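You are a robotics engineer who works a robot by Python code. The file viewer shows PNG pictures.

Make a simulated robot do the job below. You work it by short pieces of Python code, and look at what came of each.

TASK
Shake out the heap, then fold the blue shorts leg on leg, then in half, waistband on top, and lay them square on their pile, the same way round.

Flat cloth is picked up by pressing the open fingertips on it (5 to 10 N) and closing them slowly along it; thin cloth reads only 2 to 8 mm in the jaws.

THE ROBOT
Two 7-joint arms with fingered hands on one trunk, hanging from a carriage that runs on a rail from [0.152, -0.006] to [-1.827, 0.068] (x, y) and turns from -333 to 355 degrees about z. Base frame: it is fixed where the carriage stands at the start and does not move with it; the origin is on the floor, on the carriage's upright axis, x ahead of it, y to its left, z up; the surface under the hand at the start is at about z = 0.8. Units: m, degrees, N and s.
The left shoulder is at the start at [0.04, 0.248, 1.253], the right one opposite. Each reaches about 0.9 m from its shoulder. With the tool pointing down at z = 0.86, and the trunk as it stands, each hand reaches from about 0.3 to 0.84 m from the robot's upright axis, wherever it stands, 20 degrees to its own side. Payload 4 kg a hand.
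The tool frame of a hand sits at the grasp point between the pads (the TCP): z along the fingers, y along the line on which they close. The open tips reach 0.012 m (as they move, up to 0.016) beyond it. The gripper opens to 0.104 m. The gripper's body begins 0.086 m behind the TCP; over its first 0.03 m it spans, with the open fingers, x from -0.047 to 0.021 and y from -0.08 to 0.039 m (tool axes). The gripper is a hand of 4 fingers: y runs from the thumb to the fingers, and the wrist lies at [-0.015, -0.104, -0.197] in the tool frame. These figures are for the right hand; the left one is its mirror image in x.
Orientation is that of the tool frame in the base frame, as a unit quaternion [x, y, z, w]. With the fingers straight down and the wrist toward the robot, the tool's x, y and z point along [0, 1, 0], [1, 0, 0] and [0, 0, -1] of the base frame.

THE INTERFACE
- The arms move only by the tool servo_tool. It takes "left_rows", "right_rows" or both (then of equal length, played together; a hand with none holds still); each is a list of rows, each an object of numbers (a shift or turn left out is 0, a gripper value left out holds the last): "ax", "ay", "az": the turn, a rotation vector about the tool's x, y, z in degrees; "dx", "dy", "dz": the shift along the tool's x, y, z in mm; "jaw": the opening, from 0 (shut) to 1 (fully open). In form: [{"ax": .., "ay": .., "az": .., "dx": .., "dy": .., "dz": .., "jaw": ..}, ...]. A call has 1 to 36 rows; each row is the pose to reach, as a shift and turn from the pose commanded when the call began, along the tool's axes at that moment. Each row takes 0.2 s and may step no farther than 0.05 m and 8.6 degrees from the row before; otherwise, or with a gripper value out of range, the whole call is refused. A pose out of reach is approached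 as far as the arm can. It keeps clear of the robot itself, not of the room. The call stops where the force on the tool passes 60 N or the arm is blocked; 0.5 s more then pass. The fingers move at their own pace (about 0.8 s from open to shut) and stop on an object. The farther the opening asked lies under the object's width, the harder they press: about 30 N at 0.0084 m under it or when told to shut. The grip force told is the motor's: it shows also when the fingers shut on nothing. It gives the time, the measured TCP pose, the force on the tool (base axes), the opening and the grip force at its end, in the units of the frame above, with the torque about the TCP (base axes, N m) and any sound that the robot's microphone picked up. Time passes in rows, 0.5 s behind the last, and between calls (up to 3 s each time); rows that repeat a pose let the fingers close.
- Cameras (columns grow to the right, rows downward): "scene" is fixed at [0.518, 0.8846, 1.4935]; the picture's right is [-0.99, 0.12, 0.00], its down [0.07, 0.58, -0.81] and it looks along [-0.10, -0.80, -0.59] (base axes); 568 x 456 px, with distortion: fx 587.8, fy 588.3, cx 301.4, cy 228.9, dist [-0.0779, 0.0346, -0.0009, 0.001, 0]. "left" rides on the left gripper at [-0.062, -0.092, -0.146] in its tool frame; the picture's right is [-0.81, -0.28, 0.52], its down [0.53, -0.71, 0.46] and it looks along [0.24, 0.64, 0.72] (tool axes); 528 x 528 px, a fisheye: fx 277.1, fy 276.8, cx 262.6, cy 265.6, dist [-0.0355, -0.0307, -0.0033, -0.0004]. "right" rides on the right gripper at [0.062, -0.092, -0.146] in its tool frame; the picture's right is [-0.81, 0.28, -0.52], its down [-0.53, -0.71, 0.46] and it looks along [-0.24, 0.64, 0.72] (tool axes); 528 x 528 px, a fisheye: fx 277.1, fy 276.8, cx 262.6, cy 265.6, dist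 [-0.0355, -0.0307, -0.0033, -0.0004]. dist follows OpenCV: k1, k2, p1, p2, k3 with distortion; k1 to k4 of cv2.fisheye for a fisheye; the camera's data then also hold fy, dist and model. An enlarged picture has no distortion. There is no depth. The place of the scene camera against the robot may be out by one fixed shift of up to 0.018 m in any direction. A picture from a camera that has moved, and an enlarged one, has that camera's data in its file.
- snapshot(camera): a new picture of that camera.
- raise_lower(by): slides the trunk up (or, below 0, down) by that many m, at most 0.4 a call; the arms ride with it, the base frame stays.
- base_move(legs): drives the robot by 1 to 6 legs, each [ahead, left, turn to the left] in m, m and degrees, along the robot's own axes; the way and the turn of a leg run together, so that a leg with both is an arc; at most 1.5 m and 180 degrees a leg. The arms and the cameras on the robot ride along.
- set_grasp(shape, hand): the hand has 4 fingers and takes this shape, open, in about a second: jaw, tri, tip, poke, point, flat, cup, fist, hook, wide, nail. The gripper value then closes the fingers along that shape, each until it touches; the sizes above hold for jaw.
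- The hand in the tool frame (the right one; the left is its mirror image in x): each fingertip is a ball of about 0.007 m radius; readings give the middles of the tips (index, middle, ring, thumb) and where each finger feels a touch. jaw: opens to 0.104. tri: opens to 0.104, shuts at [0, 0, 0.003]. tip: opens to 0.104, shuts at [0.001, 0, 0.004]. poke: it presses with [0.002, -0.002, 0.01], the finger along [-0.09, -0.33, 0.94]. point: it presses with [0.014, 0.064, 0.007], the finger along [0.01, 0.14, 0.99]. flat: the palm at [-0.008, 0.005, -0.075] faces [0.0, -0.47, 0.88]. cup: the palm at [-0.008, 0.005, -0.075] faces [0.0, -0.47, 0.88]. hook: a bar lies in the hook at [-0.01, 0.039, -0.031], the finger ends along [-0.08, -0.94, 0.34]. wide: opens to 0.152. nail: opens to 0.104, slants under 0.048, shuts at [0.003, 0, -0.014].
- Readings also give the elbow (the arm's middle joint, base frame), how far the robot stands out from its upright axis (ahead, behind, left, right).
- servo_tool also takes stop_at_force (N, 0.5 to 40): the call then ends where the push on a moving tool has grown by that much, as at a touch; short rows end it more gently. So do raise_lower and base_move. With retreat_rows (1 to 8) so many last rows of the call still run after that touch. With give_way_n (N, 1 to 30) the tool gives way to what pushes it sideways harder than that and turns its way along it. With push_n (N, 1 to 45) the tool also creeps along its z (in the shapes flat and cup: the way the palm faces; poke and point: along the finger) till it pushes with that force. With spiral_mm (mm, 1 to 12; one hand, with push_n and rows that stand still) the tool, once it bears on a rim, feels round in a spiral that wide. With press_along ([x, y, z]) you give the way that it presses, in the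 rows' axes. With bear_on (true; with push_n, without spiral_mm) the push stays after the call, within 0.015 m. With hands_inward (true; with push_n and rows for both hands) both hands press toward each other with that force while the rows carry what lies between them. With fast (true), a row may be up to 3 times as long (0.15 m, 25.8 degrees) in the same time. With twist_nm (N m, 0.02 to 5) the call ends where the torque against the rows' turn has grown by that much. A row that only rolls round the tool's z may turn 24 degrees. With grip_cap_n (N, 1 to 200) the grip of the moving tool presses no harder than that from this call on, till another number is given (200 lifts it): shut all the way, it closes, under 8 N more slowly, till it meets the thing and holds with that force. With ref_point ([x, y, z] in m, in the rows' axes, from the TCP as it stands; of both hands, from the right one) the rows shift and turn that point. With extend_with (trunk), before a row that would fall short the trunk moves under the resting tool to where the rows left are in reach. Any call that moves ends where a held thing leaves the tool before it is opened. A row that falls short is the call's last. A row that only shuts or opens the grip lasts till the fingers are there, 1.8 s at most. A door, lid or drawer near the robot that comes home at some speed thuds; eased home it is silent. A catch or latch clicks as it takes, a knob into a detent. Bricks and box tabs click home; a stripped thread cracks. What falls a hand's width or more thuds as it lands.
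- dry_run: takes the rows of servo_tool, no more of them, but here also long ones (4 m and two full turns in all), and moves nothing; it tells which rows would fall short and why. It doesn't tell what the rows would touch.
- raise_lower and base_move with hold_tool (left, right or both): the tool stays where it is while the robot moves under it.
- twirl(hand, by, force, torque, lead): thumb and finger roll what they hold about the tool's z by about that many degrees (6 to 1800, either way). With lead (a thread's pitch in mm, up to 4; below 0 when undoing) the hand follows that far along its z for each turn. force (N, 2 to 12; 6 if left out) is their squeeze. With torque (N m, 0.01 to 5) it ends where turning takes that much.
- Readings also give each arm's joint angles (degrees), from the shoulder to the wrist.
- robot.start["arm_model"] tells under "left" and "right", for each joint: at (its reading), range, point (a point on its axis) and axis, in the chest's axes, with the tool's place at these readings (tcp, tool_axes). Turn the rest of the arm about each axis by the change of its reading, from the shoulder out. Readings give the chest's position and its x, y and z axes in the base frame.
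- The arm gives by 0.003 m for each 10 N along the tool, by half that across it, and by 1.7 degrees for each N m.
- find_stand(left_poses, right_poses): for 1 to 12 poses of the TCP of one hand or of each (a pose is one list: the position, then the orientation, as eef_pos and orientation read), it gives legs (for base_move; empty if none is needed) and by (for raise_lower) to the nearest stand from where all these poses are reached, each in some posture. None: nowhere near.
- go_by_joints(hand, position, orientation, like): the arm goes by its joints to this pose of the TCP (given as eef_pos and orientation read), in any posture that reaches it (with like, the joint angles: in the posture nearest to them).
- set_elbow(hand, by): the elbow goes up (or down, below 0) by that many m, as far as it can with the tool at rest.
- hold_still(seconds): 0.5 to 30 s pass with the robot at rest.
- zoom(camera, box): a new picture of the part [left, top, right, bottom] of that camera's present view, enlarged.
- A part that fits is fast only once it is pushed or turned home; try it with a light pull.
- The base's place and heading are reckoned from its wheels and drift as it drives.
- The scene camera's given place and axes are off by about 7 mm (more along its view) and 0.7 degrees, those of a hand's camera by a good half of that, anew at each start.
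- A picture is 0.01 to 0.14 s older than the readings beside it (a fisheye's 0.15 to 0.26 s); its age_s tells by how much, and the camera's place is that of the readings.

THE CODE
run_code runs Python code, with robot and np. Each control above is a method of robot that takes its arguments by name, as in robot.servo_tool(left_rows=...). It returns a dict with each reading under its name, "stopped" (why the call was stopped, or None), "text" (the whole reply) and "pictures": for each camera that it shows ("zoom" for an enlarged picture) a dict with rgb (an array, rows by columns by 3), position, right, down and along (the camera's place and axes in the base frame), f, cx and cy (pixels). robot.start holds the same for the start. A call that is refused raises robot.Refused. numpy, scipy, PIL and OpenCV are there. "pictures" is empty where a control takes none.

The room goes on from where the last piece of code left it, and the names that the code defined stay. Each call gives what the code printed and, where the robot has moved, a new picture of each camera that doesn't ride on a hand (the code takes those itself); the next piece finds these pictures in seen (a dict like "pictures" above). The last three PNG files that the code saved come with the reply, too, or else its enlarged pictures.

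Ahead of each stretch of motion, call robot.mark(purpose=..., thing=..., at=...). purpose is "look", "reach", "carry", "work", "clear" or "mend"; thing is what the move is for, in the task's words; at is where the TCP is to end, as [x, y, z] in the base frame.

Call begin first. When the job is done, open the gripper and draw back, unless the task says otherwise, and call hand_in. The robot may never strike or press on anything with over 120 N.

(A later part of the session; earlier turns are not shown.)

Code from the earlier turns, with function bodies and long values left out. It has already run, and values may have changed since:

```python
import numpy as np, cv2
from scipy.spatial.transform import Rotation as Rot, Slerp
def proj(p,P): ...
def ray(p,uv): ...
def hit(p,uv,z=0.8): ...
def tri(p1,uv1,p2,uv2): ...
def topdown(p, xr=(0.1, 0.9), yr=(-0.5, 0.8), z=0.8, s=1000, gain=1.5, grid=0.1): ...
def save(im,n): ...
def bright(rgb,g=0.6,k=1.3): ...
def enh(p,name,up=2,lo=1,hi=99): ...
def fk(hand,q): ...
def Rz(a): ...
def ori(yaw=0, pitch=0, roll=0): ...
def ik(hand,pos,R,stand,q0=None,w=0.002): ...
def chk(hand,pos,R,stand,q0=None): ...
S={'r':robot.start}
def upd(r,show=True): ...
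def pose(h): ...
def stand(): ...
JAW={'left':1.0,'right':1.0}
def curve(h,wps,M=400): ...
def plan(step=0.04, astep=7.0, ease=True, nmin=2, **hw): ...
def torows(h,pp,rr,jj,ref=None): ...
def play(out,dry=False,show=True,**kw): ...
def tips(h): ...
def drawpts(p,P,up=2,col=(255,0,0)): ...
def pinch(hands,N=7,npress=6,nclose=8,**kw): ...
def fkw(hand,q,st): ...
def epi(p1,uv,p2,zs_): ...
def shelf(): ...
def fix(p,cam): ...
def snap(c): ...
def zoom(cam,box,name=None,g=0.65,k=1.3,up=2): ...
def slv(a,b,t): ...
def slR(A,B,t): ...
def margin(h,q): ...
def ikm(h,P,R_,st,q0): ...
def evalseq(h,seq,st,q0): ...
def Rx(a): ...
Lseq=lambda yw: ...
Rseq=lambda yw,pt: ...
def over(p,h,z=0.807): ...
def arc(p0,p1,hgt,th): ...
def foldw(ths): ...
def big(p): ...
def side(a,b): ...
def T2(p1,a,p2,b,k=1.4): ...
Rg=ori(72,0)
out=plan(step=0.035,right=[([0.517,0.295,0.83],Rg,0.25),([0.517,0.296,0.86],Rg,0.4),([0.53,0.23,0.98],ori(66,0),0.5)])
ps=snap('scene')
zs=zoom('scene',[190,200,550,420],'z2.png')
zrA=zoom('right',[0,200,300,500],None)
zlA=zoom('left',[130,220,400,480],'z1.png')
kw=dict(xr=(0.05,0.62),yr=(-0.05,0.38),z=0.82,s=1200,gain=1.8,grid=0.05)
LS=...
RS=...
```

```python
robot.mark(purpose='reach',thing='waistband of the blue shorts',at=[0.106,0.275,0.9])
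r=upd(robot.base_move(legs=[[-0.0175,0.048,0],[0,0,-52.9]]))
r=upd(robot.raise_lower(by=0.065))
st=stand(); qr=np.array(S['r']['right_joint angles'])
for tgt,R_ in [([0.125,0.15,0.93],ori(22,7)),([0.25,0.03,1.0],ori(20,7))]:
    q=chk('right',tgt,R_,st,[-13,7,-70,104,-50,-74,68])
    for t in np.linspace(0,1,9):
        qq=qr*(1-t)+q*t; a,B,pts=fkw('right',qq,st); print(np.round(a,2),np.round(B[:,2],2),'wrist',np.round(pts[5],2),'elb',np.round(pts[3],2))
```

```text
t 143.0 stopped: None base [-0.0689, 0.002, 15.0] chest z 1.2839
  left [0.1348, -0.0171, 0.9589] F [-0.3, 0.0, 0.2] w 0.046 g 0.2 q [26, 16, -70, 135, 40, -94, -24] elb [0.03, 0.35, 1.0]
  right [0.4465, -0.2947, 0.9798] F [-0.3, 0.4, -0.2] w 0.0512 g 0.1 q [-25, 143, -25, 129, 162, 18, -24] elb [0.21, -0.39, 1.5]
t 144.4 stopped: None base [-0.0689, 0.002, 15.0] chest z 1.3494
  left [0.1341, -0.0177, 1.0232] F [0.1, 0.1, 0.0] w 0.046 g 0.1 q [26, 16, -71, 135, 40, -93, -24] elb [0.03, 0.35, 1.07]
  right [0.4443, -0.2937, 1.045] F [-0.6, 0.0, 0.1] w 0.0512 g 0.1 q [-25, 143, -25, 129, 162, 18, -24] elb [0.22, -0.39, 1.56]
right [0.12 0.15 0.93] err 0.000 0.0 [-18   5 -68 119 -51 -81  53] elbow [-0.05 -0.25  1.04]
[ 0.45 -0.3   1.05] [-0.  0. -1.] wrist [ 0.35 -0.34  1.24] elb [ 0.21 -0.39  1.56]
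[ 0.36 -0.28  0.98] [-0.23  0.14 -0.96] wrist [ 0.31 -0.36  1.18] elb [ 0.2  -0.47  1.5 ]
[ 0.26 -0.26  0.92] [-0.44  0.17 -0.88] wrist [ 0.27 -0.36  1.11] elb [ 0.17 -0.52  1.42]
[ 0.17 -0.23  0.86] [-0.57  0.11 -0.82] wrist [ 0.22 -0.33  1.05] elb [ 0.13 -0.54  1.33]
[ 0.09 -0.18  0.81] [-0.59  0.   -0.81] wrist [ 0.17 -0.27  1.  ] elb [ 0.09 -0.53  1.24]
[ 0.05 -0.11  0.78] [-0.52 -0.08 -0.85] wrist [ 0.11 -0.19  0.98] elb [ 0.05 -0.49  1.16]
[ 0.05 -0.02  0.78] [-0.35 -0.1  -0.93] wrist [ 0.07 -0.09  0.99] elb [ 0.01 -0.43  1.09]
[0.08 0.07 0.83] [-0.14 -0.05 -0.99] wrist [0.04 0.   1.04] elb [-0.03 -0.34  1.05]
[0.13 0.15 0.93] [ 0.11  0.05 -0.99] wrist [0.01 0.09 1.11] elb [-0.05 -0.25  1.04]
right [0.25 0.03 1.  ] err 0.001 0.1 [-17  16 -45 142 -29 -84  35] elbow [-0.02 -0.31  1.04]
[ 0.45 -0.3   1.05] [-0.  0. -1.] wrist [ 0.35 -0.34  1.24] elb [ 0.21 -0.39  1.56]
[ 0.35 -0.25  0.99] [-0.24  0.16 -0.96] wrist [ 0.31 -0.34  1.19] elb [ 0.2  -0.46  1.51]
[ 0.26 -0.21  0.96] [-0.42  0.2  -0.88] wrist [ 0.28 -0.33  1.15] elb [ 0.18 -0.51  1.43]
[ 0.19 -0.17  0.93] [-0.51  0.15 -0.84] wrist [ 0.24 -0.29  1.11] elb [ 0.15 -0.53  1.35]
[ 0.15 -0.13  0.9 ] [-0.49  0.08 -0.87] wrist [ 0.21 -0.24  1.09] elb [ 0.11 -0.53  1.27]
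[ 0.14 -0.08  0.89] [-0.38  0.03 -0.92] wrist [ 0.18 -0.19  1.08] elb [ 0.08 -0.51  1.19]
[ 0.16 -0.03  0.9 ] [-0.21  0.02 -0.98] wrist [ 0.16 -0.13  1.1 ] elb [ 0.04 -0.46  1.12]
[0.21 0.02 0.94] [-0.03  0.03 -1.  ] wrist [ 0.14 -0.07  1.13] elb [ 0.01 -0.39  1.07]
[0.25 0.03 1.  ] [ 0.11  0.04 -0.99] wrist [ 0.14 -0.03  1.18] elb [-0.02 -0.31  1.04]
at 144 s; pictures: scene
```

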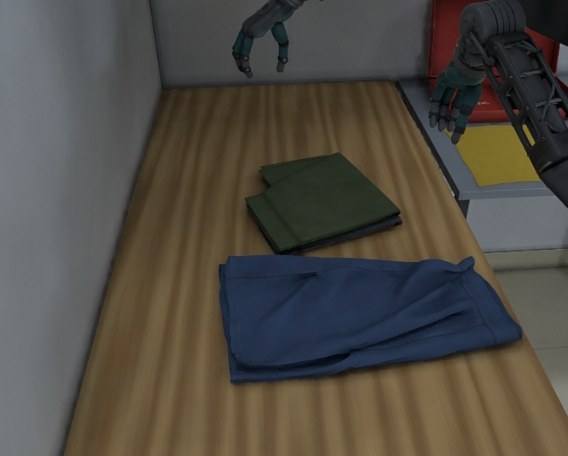

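```python
RgL=ori(-14,7); RgR=ori(22,7)
robot.mark(purpose='reach',thing='waistband of the blue shorts',at=[0.106,0.272,0.87])
out=plan(left=[([0.15,0.14,0.98],ori(-55,5),0.47),([0.106,0.272,0.87],RgL,0.48)])
play(out,dry=True)
r=play(out)
st=stand(); qr=np.array(S['r']['right_joint angles'])
tgt=[0.36,-0.03,1.04]
q=chk('right',tgt,ori(20,5),st,[0,20,-55,130,-10,-80,45])
print([round(fkw('right',qr*(1-t)+q*t,st)[0][2],2) for t in np.linspace(0,1,9)])
robot.mark(purpose='reach',thing='waistband of the blue shorts',at=[0.108,0.16,0.87])
r=upd(robot.go_by_joints(hand='right',position=tgt,orientation=Rot.from_matrix(ori(20,5)).as_quat().tolist(),like=[float(x) for x in q]))
out=plan(right=[([0.2,0.10,0.94],ori(22,6),0.48),([0.108,0.16,0.87],RgR,0.48)])
play(out,dry=True)
```

```text
N 14 left hand would fall short: row 5, 6, 7, 8, 9, 10, 11, 12, 13, 14 (row 5: joint 4 at its end (1 is at the shoulder); short by 0.014 m and 4.0 degrees; another posture of the arm reaches the last pose; with extend_with the robot looks for a place from which the rows are in reach)
left fingertips at the last pose, as now bent (base frame): [[0.133, 0.26, 0.871], [0.138, 0.277, 0.871], [0.142, 0.293, 0.875], [0.076, 0.281, 0.864]]
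t 145.9 stopped: None base [-0.0689, 0.002, 15.0] chest z 1.3494
  left [0.149, 0.0781, 1.0029] F [0.7, 0.1, 0.1] w 0.0478 g 0.0 q [11, 40, -54, 144, 40, -75, -16] elb [-0.08, 0.45, 1.09]
  right [0.4466, -0.2961, 1.0459] F [-0.1, 0.0, -0.3] w 0.0512 g 0.1 q [-25, 143, -25, 129, 162, 18, -24] elb [0.21, -0.39, 1.56]
  > left hand out of reach, approached as far as the arm can: row 5 (row 5: joint 4 at its end (1 is at the shoulder); short by 0.009 m and 2.0 degrees)
right [ 0.36 -0.03  1.04] err 0.000 0.0 [ 17  46 -44 141  12 -87  56] elbow [ 0.18 -0.42  1.13]
[np.float64(1.05), np.float64(1.02), np.float64(1.01), np.float64(0.99), np.float64(0.98), np.float64(0.96), np.float64(0.96), np.float64(0.99), np.float64(1.04)]
t 150.1 stopped: None base [-0.0689, 0.002, 15.0] chest z 1.3489
  left [0.1489, 0.0781, 1.0029] F [0.3, 0.5, -0.3] w 0.0478 g 0.1 q [11, 40, -54, 144, 40, -75, -16] elb [-0.08, 0.45, 1.1]
  right [0.3587, -0.0305, 1.0409] F [-0.4, -1.2, 0.2] w 0.0513 g 0.1 q [16, 46, -42, 141, 12, -88, 55] elb [0.17, -0.41, 1.13]
N 11 right hand would fall short: row 6, 7, 8, 9, 10, 11 (row 6: the arm would meet the other arm; short by 0.02 m and 0.0 degrees; another posture of the arm reaches the last pose; with extend_with the robot looks for a place from which the rows are in reach)
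right fingertips at the last pose, as now bent (base frame): [[0.138, 0.179, 0.869], [0.145, 0.163, 0.869], [0.151, 0.147, 0.873], [0.079, 0.149, 0.862]]
at 150 s; pictures: scene
```

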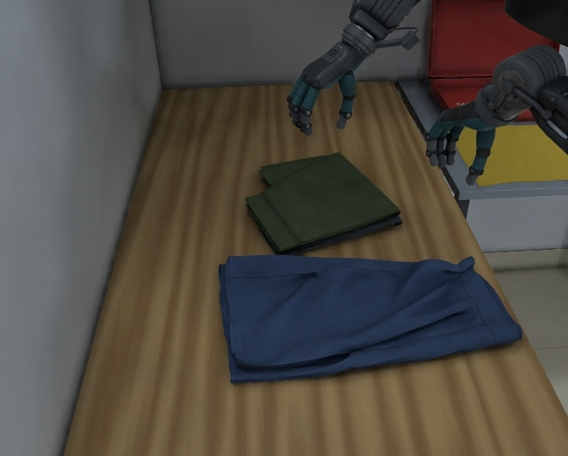

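```python
def go(out,**kw):
    d=play(out,dry=True)
    if 'every row is in reach' not in d['text']: print('NOT MOVED'); return None
    return play(out,**kw)
robot.mark(purpose='reach',thing='waistband of the blue shorts',at=[0.106,0.272,0.87])
out=plan(left=[([0.15,0.12,0.915],ori(-58,4),0.48),([0.125,0.22,0.88],ori(-32,6),0.48),([0.106,0.274,0.865],RgL,0.48)],
         right=[([0.31,-0.02,1.0],ori(21,6),0.48),([0.19,0.06,0.92],ori(22,7),0.48),([0.108,0.158,0.865],RgR,0.48)])
r=go(out)
if r:
    zl=zoom('left',[200,230,400,430]); save(over(zl,'left',0.81),'z1.png')
    zr=zoom('right',[130,230,330,430]); save(over(zr,'right',0.81),'z2.png')
    zs=zoom('scene',[420,230,560,360]); T=np.vstack([tips('left'),tips('right')]); Tg=T.copy(); Tg[:,2]=0.81; save(drawpts(zs,np.vstack([T,Tg])),'z3.png')
```

```text
N 12 every row is in reach
left fingertips at the last pose, as now bent (base frame): [[0.136, 0.261, 0.866], [0.14, 0.278, 0.866], [0.145, 0.294, 0.87], [0.077, 0.282, 0.859]]
right fingertips at the last pose, as now bent (base frame): [[0.138, 0.177, 0.864], [0.145, 0.161, 0.864], [0.151, 0.145, 0.868], [0.079, 0.147, 0.857]]
t 152.8 stopped: None base [-0.0689, 0.002, 15.0] chest z 1.349
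  left [0.1069, 0.2739, 0.8663] F [-0.5, -0.1, -0.4] w 0.0497 g 0.0 q [-53, 50, -9, 135, 3, -28, 24] elb [-0.3, 0.45, 1.2]
  right [0.1111, 0.1592, 0.8654] F [-0.7, -0.5, -0.6] w 0.0504 g 0.0 q [-2, 10, -81, 109, -43, -86, 72] elb [0.04, -0.25, 1.02]
at 153 s; pictures: scene, z1.png, z2.png, z3.png
```

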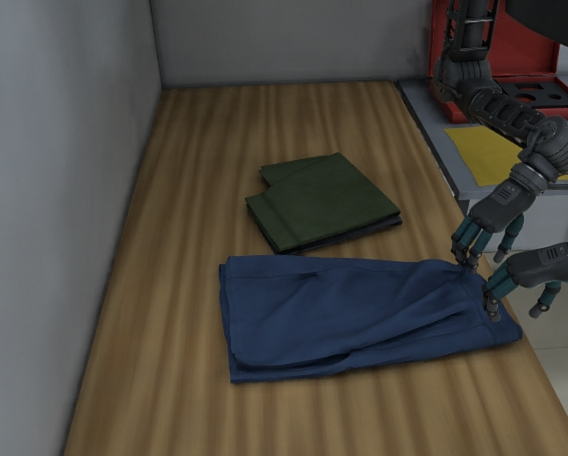

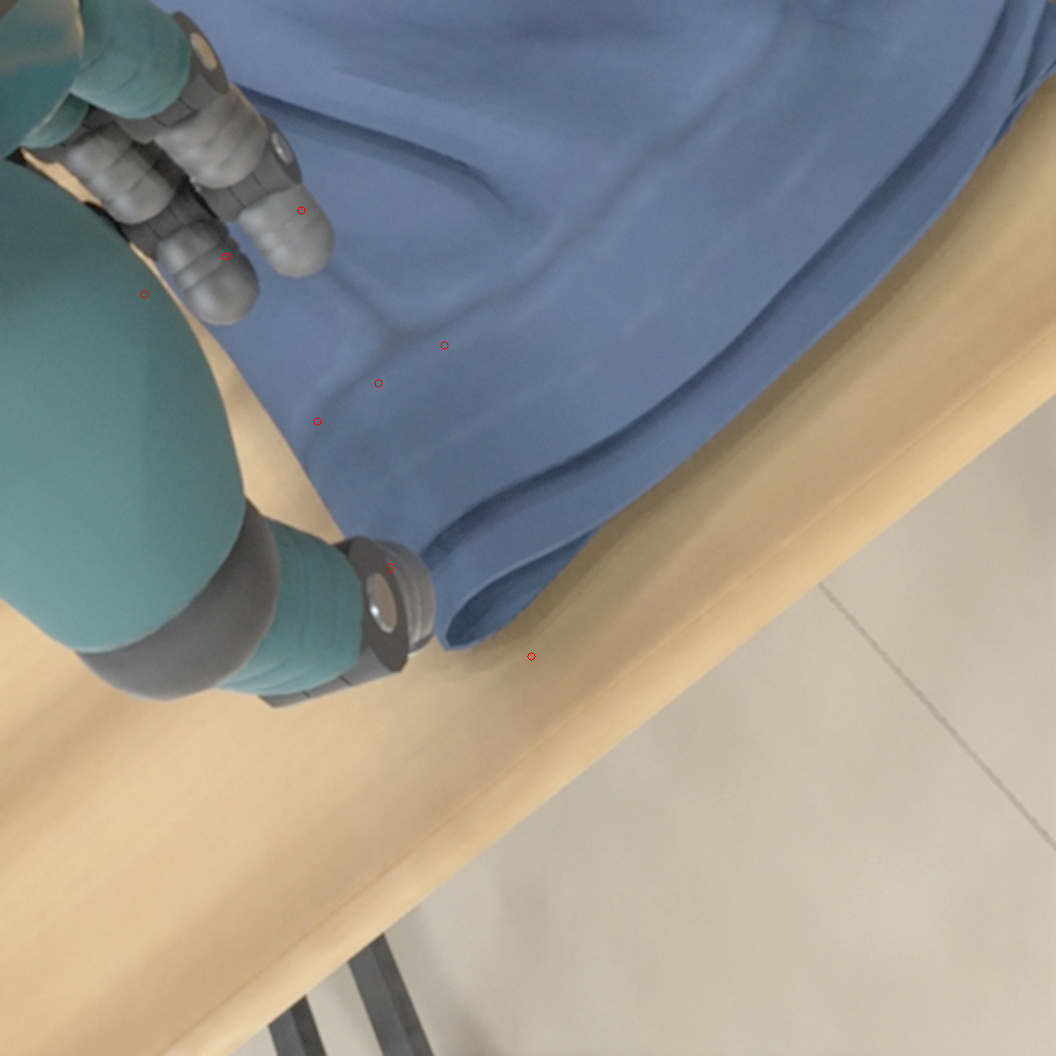

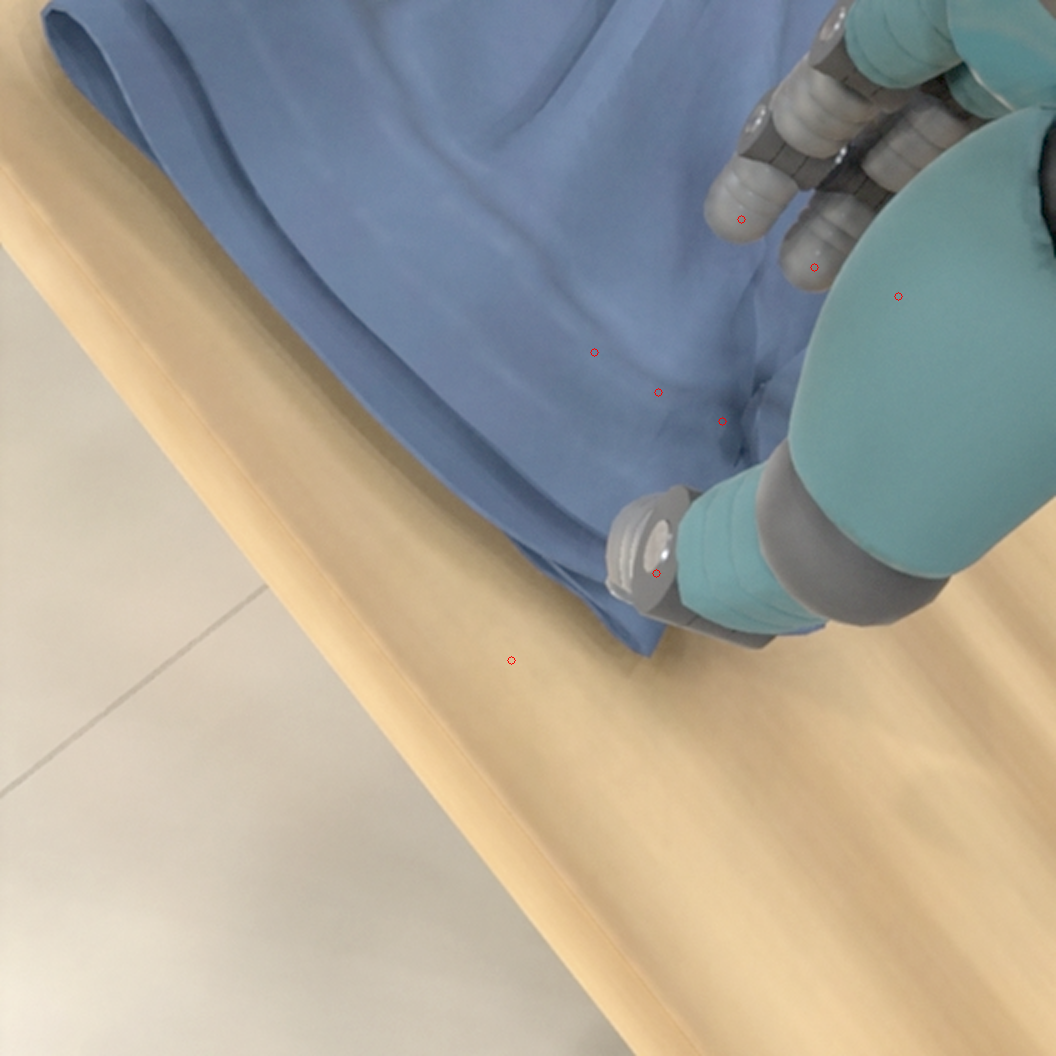

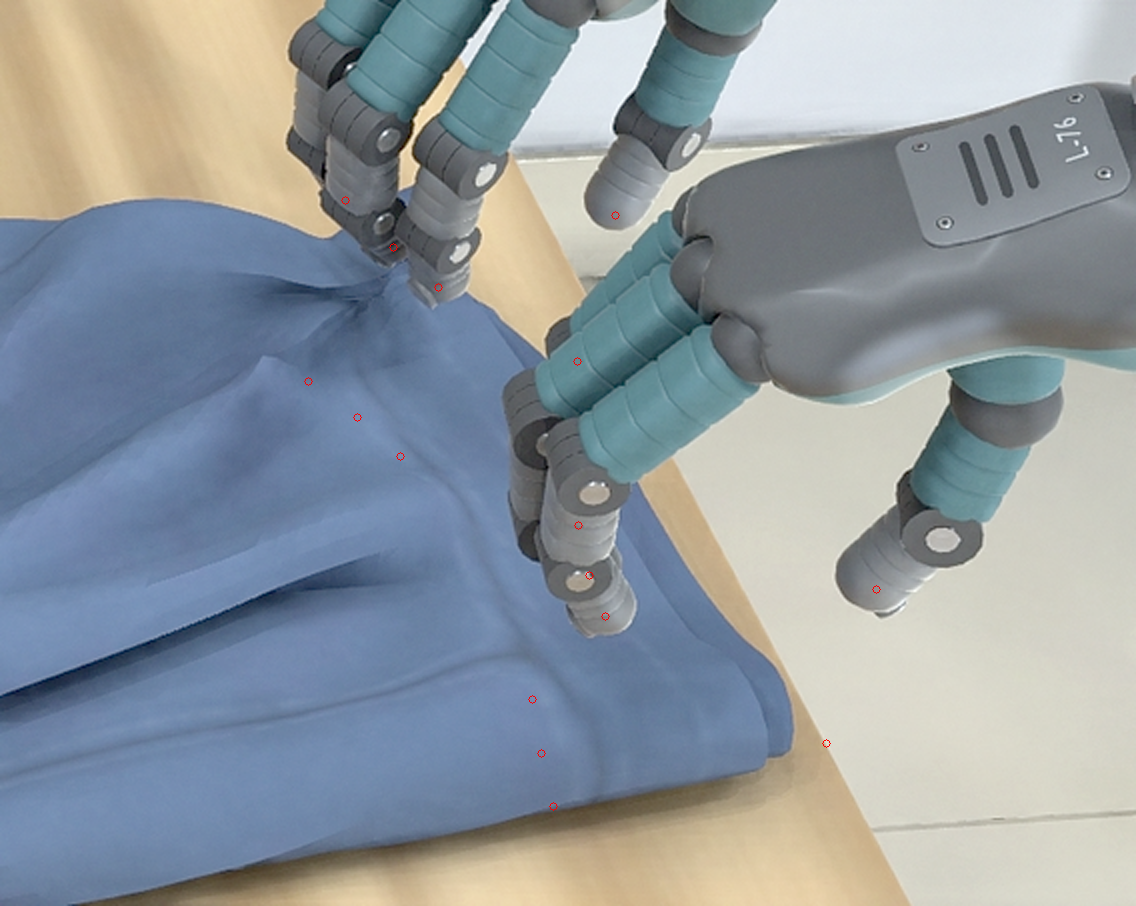

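```python
robot.mark(purpose='reach',thing='waistband of the blue shorts',at=[0.111,0.27,0.815])
out=plan(step=0.025,left=[([0.111,0.27,0.823],RgL,0.53)],right=[([0.12,0.158,0.823],RgR,0.53)])
r=go(out)
def scoop(hands,dp,N=7,npress=5,nclose=9,cap=18):
    a={}
    for h in hands:
        j0=JAW[h]; rows=[dict(jaw=j0)]*npress
        for i in range(nclose):
            t=(i+1)/nclose; rows.append(dict(jaw=float(j0*(1-t)),ax=float(-dp*t**2)))
        rows.append(dict(jaw=0.0,ax=float(-dp)))
        a[h+'_rows']=rows; JAW[h]=0.0
    return upd(robot.servo_tool(**a,push_n=N,grip_cap_n=cap))
# sign check: ax<0 tilts the fingers forward
print(np.round((ori(0,0)@Rot.from_euler('x',-10,degrees=True).as_matrix())[:,2],2),np.round(ori(0,10)[:,2],2))
r=scoop(['left','right'],11)
print(r['left_fingertips'],r['right_fingertips'])
zl=zoom('left',[200,230,400,430],'z1.png')
zr=zoom('right',[130,230,330,430],'z2.png')
zs=zoom('scene',[420,230,560,360],'z3.png')
```

```text
N 4 every row is in reach
left fingertips at the last pose, as now bent (base frame): [[0.141, 0.257, 0.822], [0.145, 0.274, 0.823], [0.149, 0.29, 0.827], [0.08, 0.279, 0.816]]
right fingertips at the last pose, as now bent (base frame): [[0.146, 0.175, 0.822], [0.153, 0.16, 0.822], [0.159, 0.145, 0.826], [0.089, 0.146, 0.815]]
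t 154.0 stopped: None base [-0.0689, 0.002, 15.0] chest z 1.3489
  left [0.1107, 0.2701, 0.8217] F [0.6, 0.6, 0.0] w 0.054 g 0.0 q [-47, 45, -16, 126, 0, -24, 22] elb [-0.3, 0.43, 1.17]
  right [0.1194, 0.1581, 0.8228] F [-0.8, 1.2, 0.1] w 0.054 g 0.0 q [-1, 10, -80, 102, -42, -80, 77] elb [0.04, -0.26, 1.02]
[ 0.17  0.   -0.98] [ 0.17  0.   -0.98]
t 157.6 stopped: None base [-0.0689, 0.002, 15.0] chest z 1.3486
  left [0.116, 0.2704, 0.8125] F [0.5, 0.4, 8.3] w 0.0124 g 18.3 q [-51, 39, -12, 120, -5, -6, 20] elb [-0.32, 0.4, 1.16]
  right [0.1223, 0.1605, 0.8136] F [0.8, 0.4, 8.3] w 0.0129 g 17.6 q [-1, 11, -84, 97, -56, -77, 87] elb [0.03, -0.26, 1.03]
[[-0.0068, 0.013, 0.0042], [0.0114, 0.0132, 0.0035], [0.0264, 0.0096, 0.0], [-0.0034, -0.0042, -0.0008]] [[0.0059, 0.0131, 0.0033], [-0.0108, 0.0116, 0.0018], [-0.0281, 0.0097, 0.0002], [0.0015, -0.0038, -0.0008]]
at 158 s; pictures: scene, z1.png, z2.png, z3.png
```

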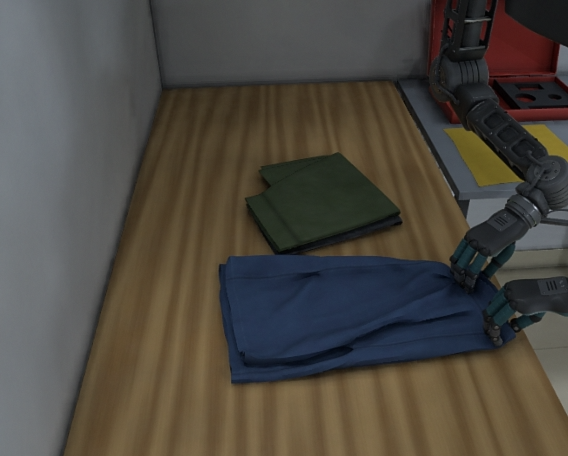

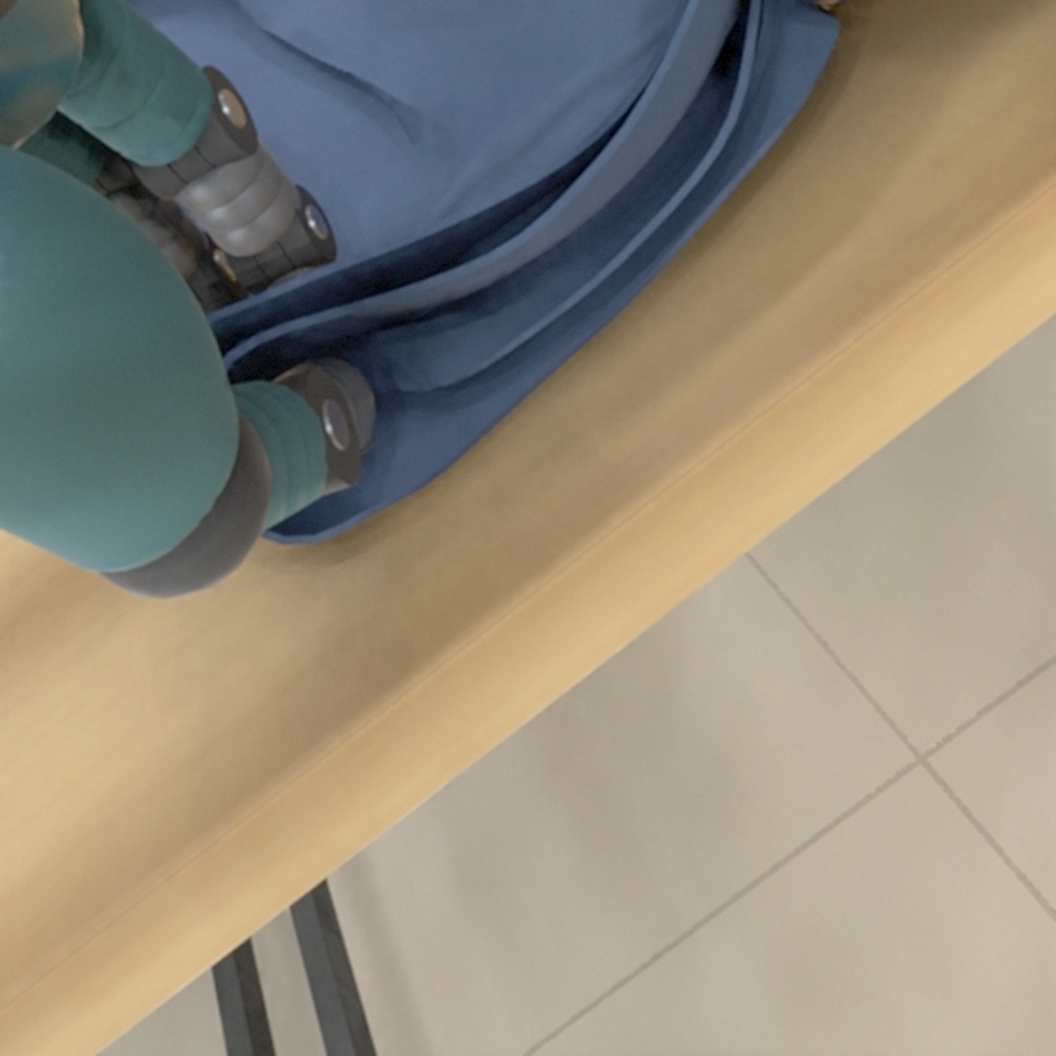

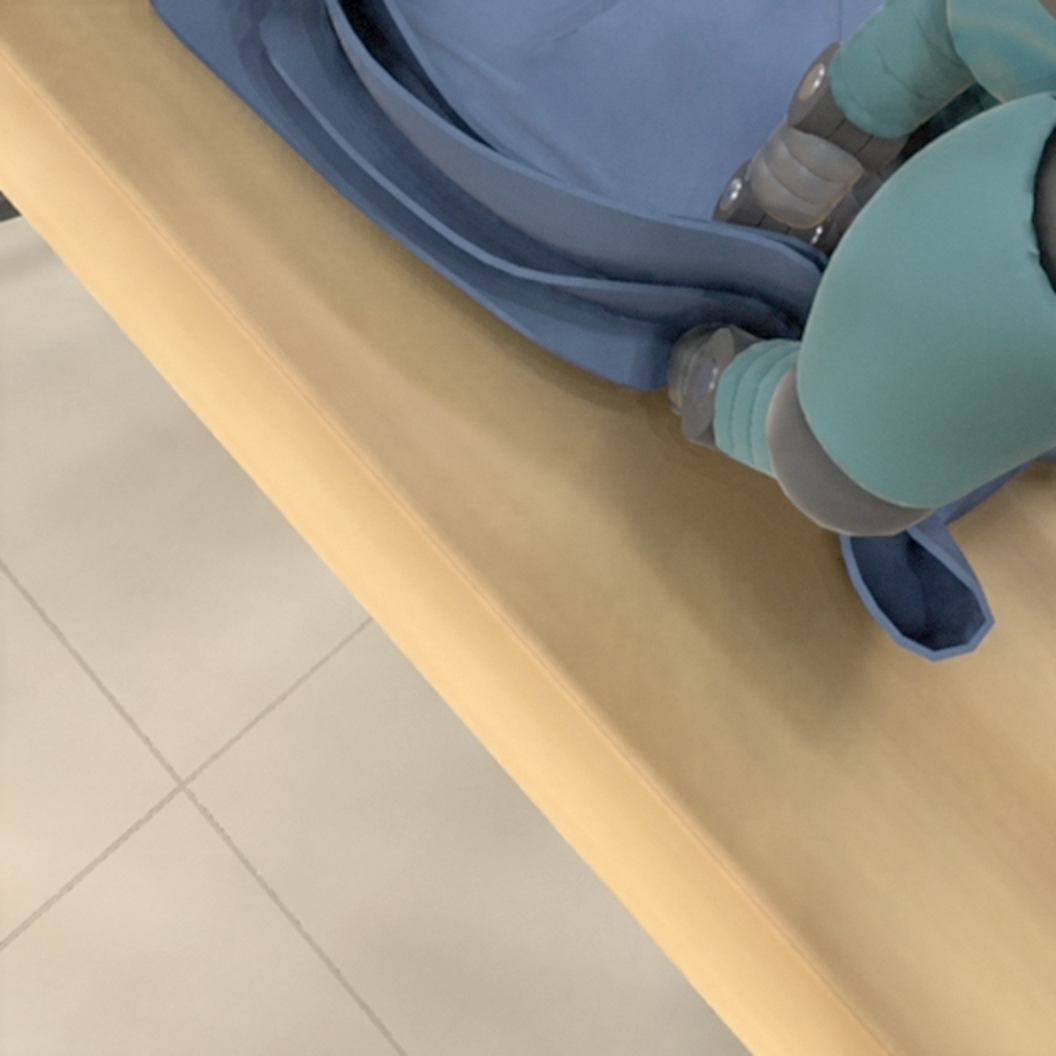

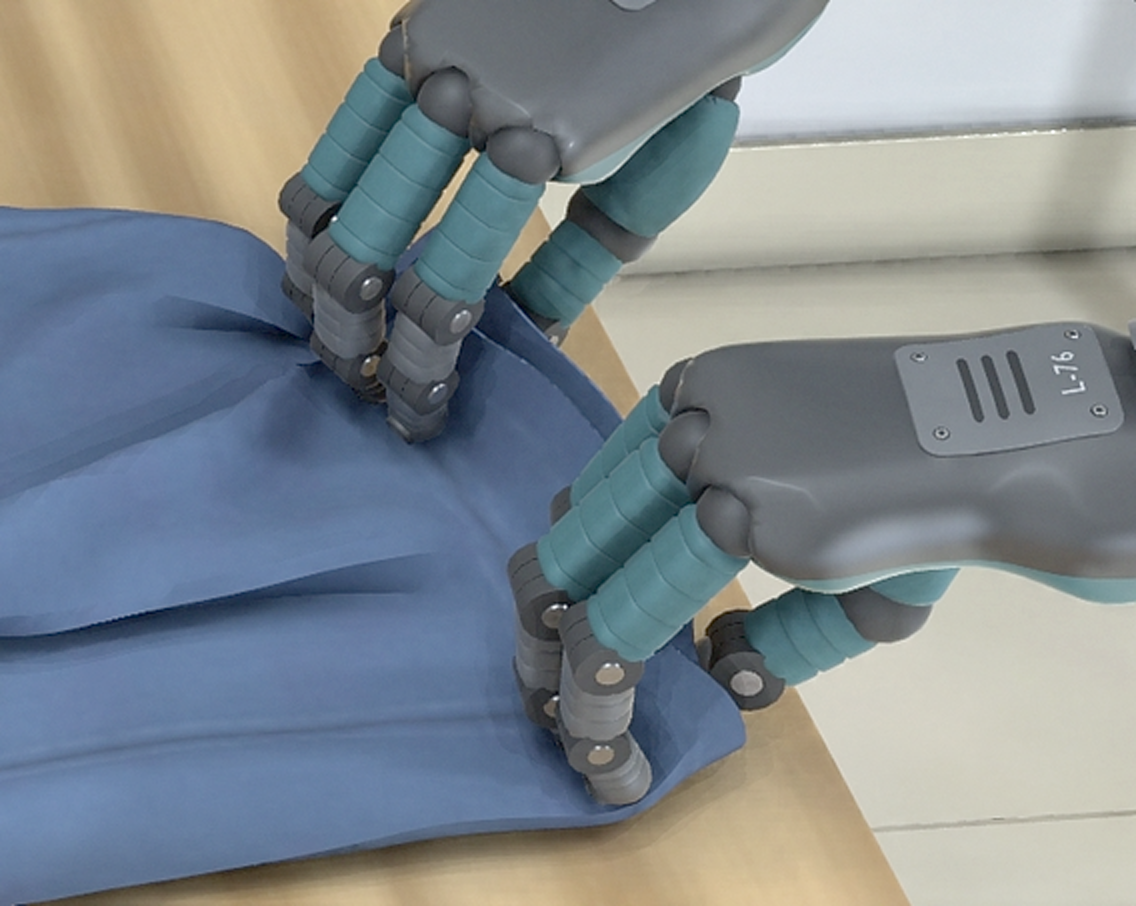

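```python
pL,RL=pose('left'); pR,RR=pose('right')
EL=np.array([0.527,0.284,0.845]); ER=np.array([0.535,0.174,0.845])
RL1=ori(-20,-10); RR1=ori(36,-10)
def foldw(ths):
    return dict(left=[(arc(pL,EL,0.19,t),slR(RL,RL1,t/180),0) for t in ths],right=[(arc(pR,ER,0.19,t),slR(RR,RR1,t/180),0) for t in ths])
d=play(plan(step=0.035,**foldw(np.arange(20,181,20))),dry=True)
if 'every row is in reach' in d['text']:
    robot.mark(purpose='work',thing='fold the blue shorts in half, waistband on top',at=EL.tolist())
    r=go(plan(step=0.03,**foldw([20,40,60,80,100,115])))
    pr=snap('right'); pl=snap('left'); ps=snap('scene')
    save(cv2.resize(np.hstack([bright(pl['rgb']),bright(pr['rgb'])]),None,fx=1.5,fy=1.5),'z1.png')
    zs=zoom('scene',[190,150,500,400],'z2.png')
```

```text
N 20 every row is in reach
left fingertips at the last pose, as now bent (base frame): [[0.533, 0.274, 0.833], [0.539, 0.291, 0.834], [0.542, 0.308, 0.837], [0.52, 0.284, 0.841]]
right fingertips at the last pose, as now bent (base frame): [[0.54, 0.184, 0.834], [0.548, 0.169, 0.835], [0.558, 0.155, 0.837], [0.529, 0.172, 0.841]]
N 16 every row is in reach
left fingertips at the last pose, as now bent (base frame): [[0.417, 0.27, 0.998], [0.422, 0.287, 1.0], [0.423, 0.303, 1.003], [0.402, 0.279, 1.003]]
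right fingertips at the last pose, as now bent (base frame): [[0.423, 0.181, 0.999], [0.43, 0.166, 1.001], [0.438, 0.15, 1.003], [0.41, 0.169, 1.003]]
t 161.2 stopped: None base [-0.0689, 0.002, 15.0] chest z 1.348
  left [0.4056, 0.2787, 1.0034] F [-0.1, -0.4, -0.3] w 0.0037 g 18.2 q [26, 35, -34, 110, 39, -72, 8] elb [-0.0, 0.46, 1.11]
  right [0.4146, 0.168, 1.0035] F [0.3, 0.9, -1.9] w 0.0043 g 18.3 q [31, 10, -50, 103, 8, -86, 37] elb [0.22, -0.21, 1.08]
at 161 s; pictures: scene, z1.png, z2.png
```

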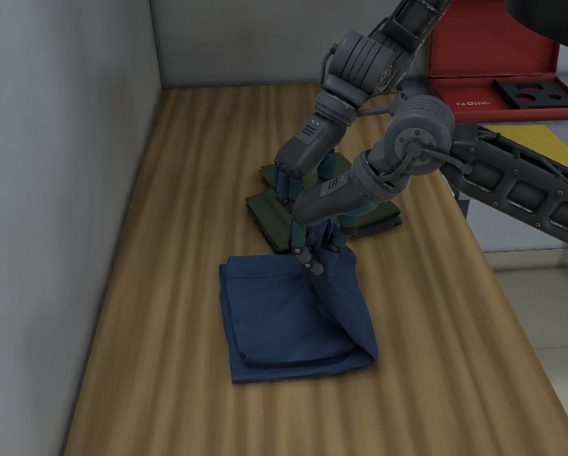

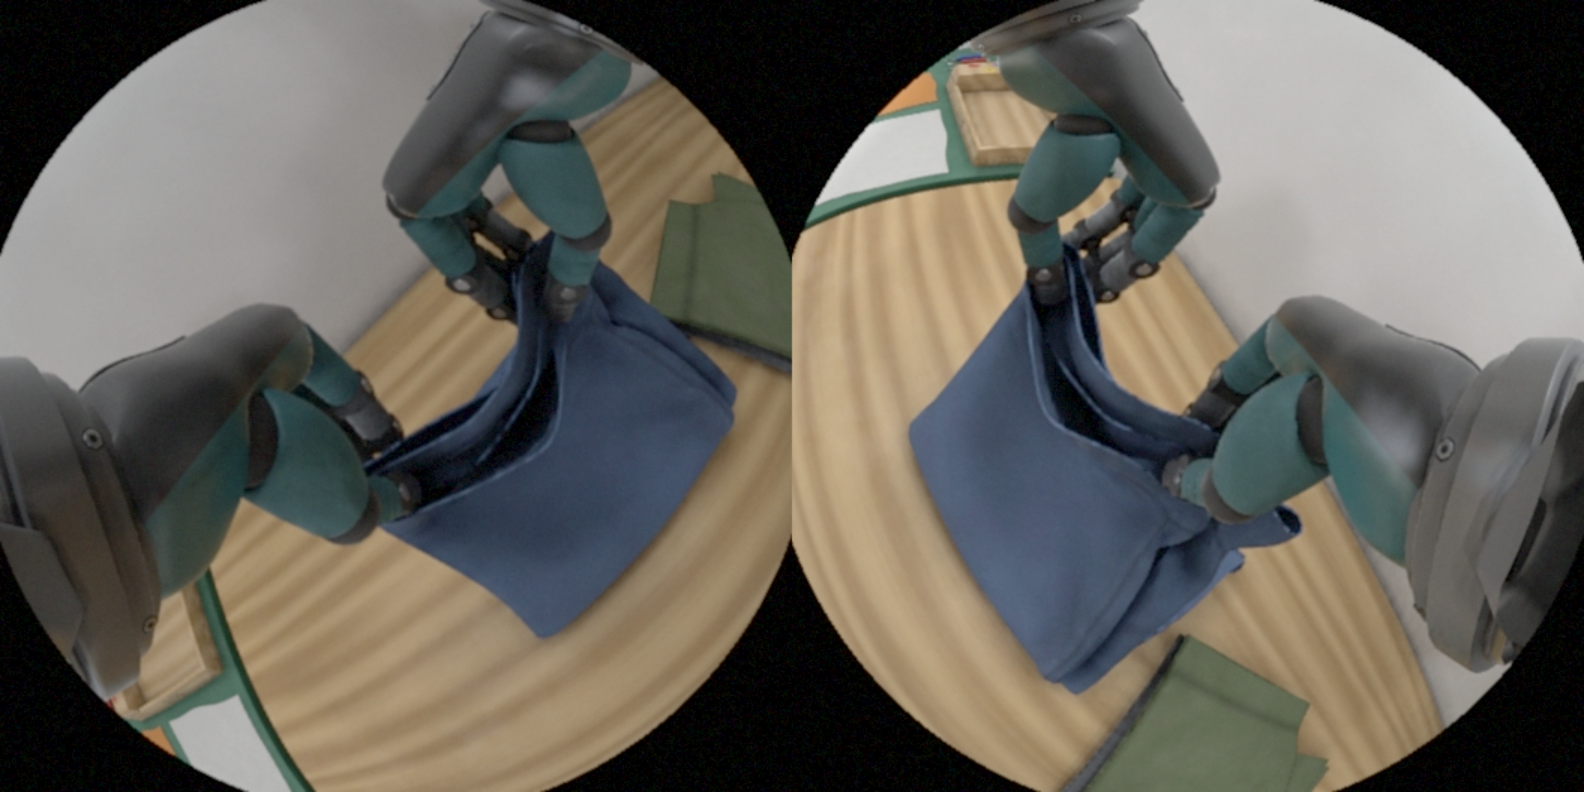

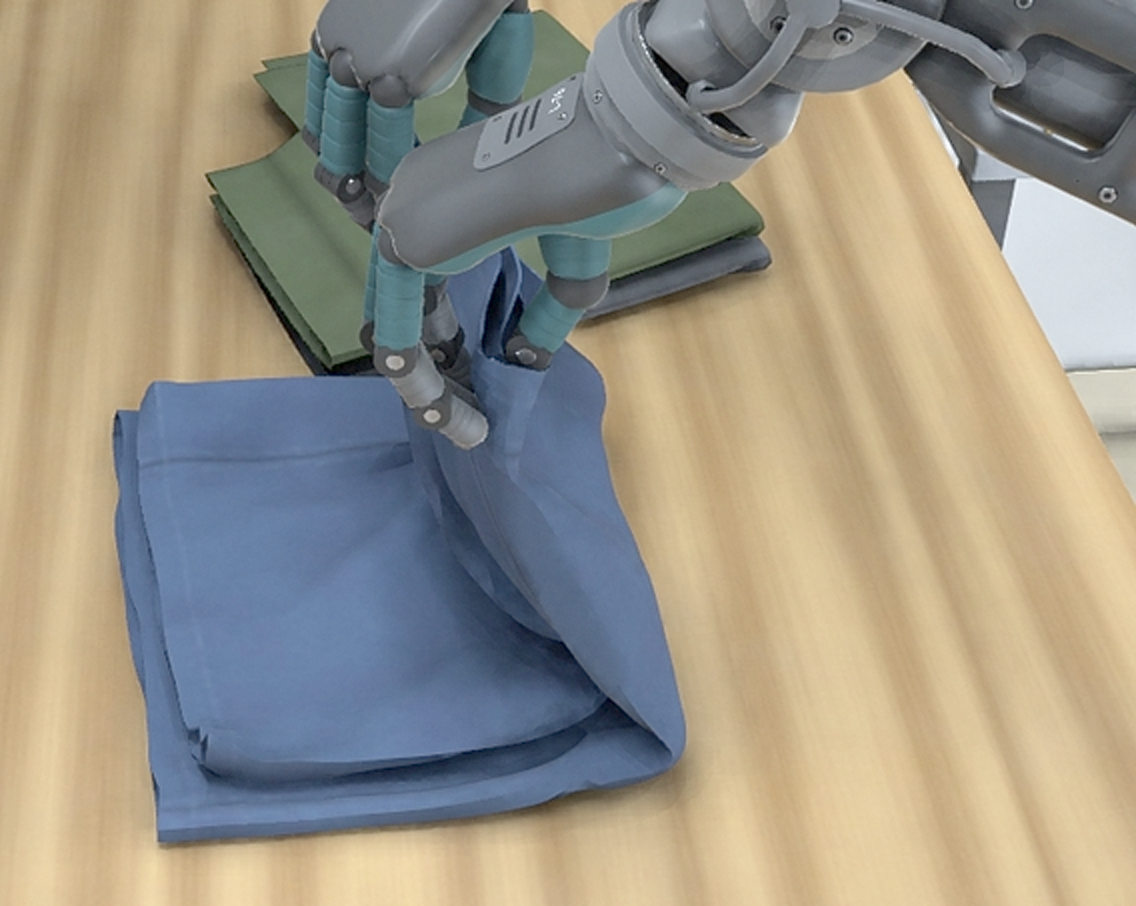

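```python
EL=np.array([0.527,0.288,0.843]); ER=np.array([0.535,0.166,0.843])
RL1=ori(-17,-14); RR1=ori(36,-14)
pLc,RLc=pose('left'); pRc,RRc=pose('right')
W=dict(left=[([0.465,0.283,0.962],slR(RLc,RL1,.35),0),([0.51,0.287,0.902],slR(RLc,RL1,.7),0),(EL,RL1,0)],
       right=[([0.473,0.167,0.962],slR(RRc,RR1,.35),0),([0.518,0.166,0.902],slR(RRc,RR1,.7),0),(ER,RR1,0)])
r=go(plan(step=0.025,**W))
pr=snap('right'); pl=snap('left'); ps=snap('scene')
save(cv2.resize(np.hstack([bright(pl['rgb']),bright(pr['rgb'])]),None,fx=1.5,fy=1.5),'z1.png')
zs=zoom('scene',[190,220,420,400],'z2.png')
```

```text
N 10 every row is in reach
left fingertips at the last pose, as now bent (base frame): [[0.536, 0.282, 0.834], [0.539, 0.3, 0.836], [0.54, 0.315, 0.841], [0.523, 0.29, 0.842]]
right fingertips at the last pose, as now bent (base frame): [[0.54, 0.177, 0.835], [0.547, 0.163, 0.838], [0.554, 0.147, 0.844], [0.531, 0.167, 0.842]]
t 163.9 stopped: None base [-0.0689, 0.002, 15.0] chest z 1.3475
  left [0.5284, 0.2884, 0.8437] F [0.4, -3.7, 0.0] w 0.0034 g 17.5 q [46, 8, -43, 45, 40, -58, -12] elb [0.14, 0.35, 1.14]
  right [0.5374, 0.1696, 0.8432] F [-0.1, 4.9, 0.7] w 0.0044 g 18.0 q [47, -3, -50, 43, 27, -58, 16] elb [0.27, -0.12, 1.14]
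at 164 s; pictures: scene, z1.png, z2.png
```

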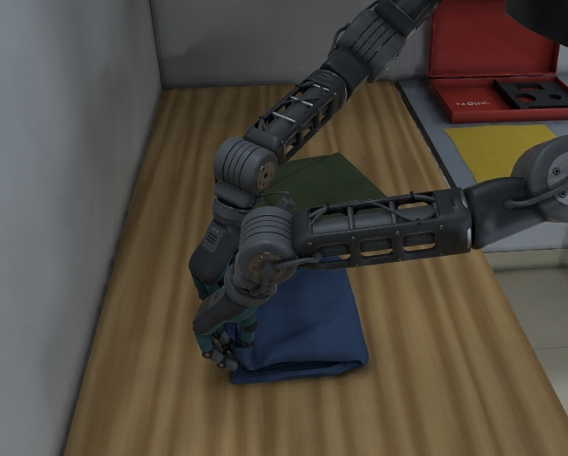

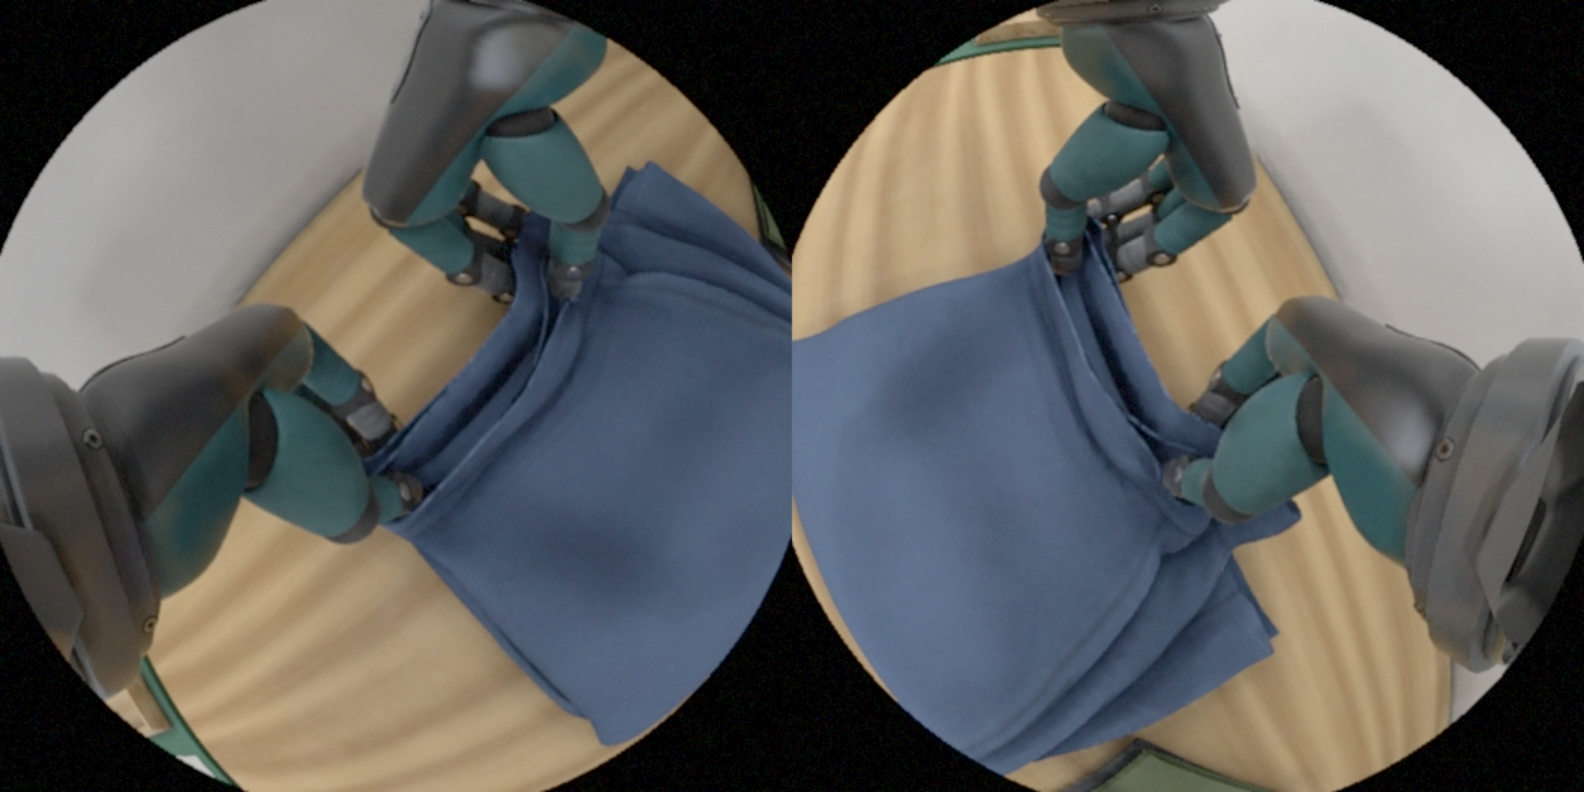

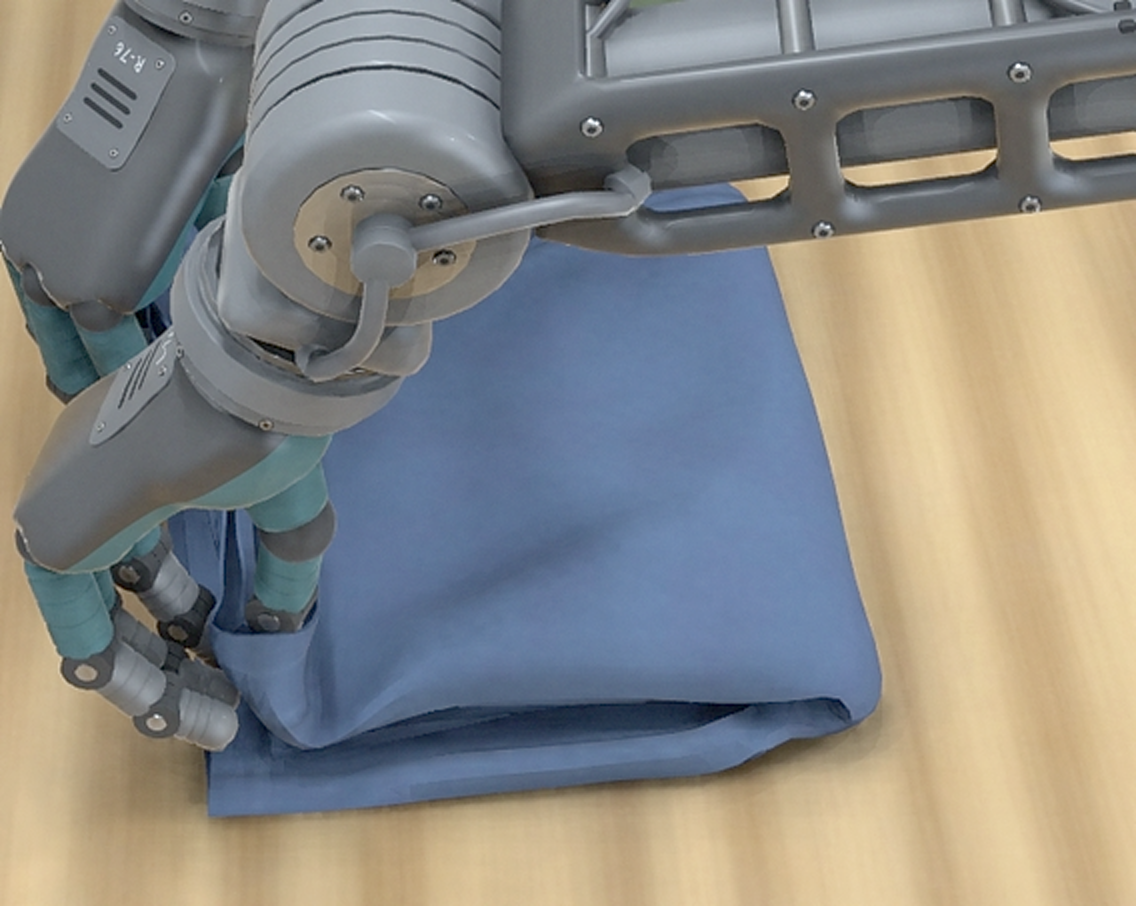

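```python
RL2=ori(-17,-25); RR2=ori(36,-25)
robot.mark(purpose='work',thing='fold the blue shorts in half, waistband on top',at=[0.534,0.286,0.837])
W=dict(left=[([0.533,0.286,0.837],RL2,0),([0.538,0.285,0.835],RL2,0.14),([0.543,0.284,0.836],RL2,0.26)],
       right=[([0.542,0.172,0.837],RR2,0),([0.546,0.174,0.835],RR2,0.14),([0.550,0.176,0.836],RR2,0.26)])
W2=dict(left=[([0.565,0.282,0.865],ori(-17,-20),0.28),([0.575,0.285,0.895],ori(-15,-10),0.3),([0.55,0.31,0.97],ori(-10,5),0.4)],
        right=[([0.572,0.178,0.865],ori(36,-20),0.28),([0.582,0.172,0.895],ori(34,-10),0.3),([0.55,0.13,0.97],ori(25,5),0.4)])
d=play(plan(step=0.02,left=W['left']+W2['left'],right=W['right']+W2['right']),dry=True)
if 'every row is in reach' in d['text']:
    r=go(plan(step=0.015,**W))
    robot.mark(purpose='clear',thing='blue shorts',at=[0.55,0.31,0.97])
    r=go(plan(step=0.022,**W2))
    pr=snap('right'); pl=snap('left'); ps=snap('scene')
    save(cv2.resize(np.hstack([bright(pl['rgb']),bright(pr['rgb'])]),None,fx=1.5,fy=1.5),'z1.png')
    zs=zoom('scene',[190,220,420,400],'z2.png')
```

```text
N 12 left hand would fall short: row 3, 4, 5 (row 3: the arm is stretched; short by 0.01 m and 2.0 degrees; another posture of the arm reaches the last pose; with extend_with the robot looks for a place from which the rows are in reach)
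right hand would fall short: row 3, 4, 5 (row 3: the arm is stretched; short by 0.01 m and 4.0 degrees; another posture of the arm reaches the last pose; with extend_with the robot looks for a place from which the rows are in reach)
left fingertips at the last pose, as now bent (base frame): [[0.56, 0.304, 0.964], [0.561, 0.322, 0.965], [0.558, 0.337, 0.969], [0.545, 0.309, 0.967]]
right fingertips at the last pose, as now bent (base frame): [[0.556, 0.137, 0.965], [0.559, 0.122, 0.967], [0.562, 0.105, 0.972], [0.543, 0.129, 0.968]]
at 164 s; pictures: scene
```

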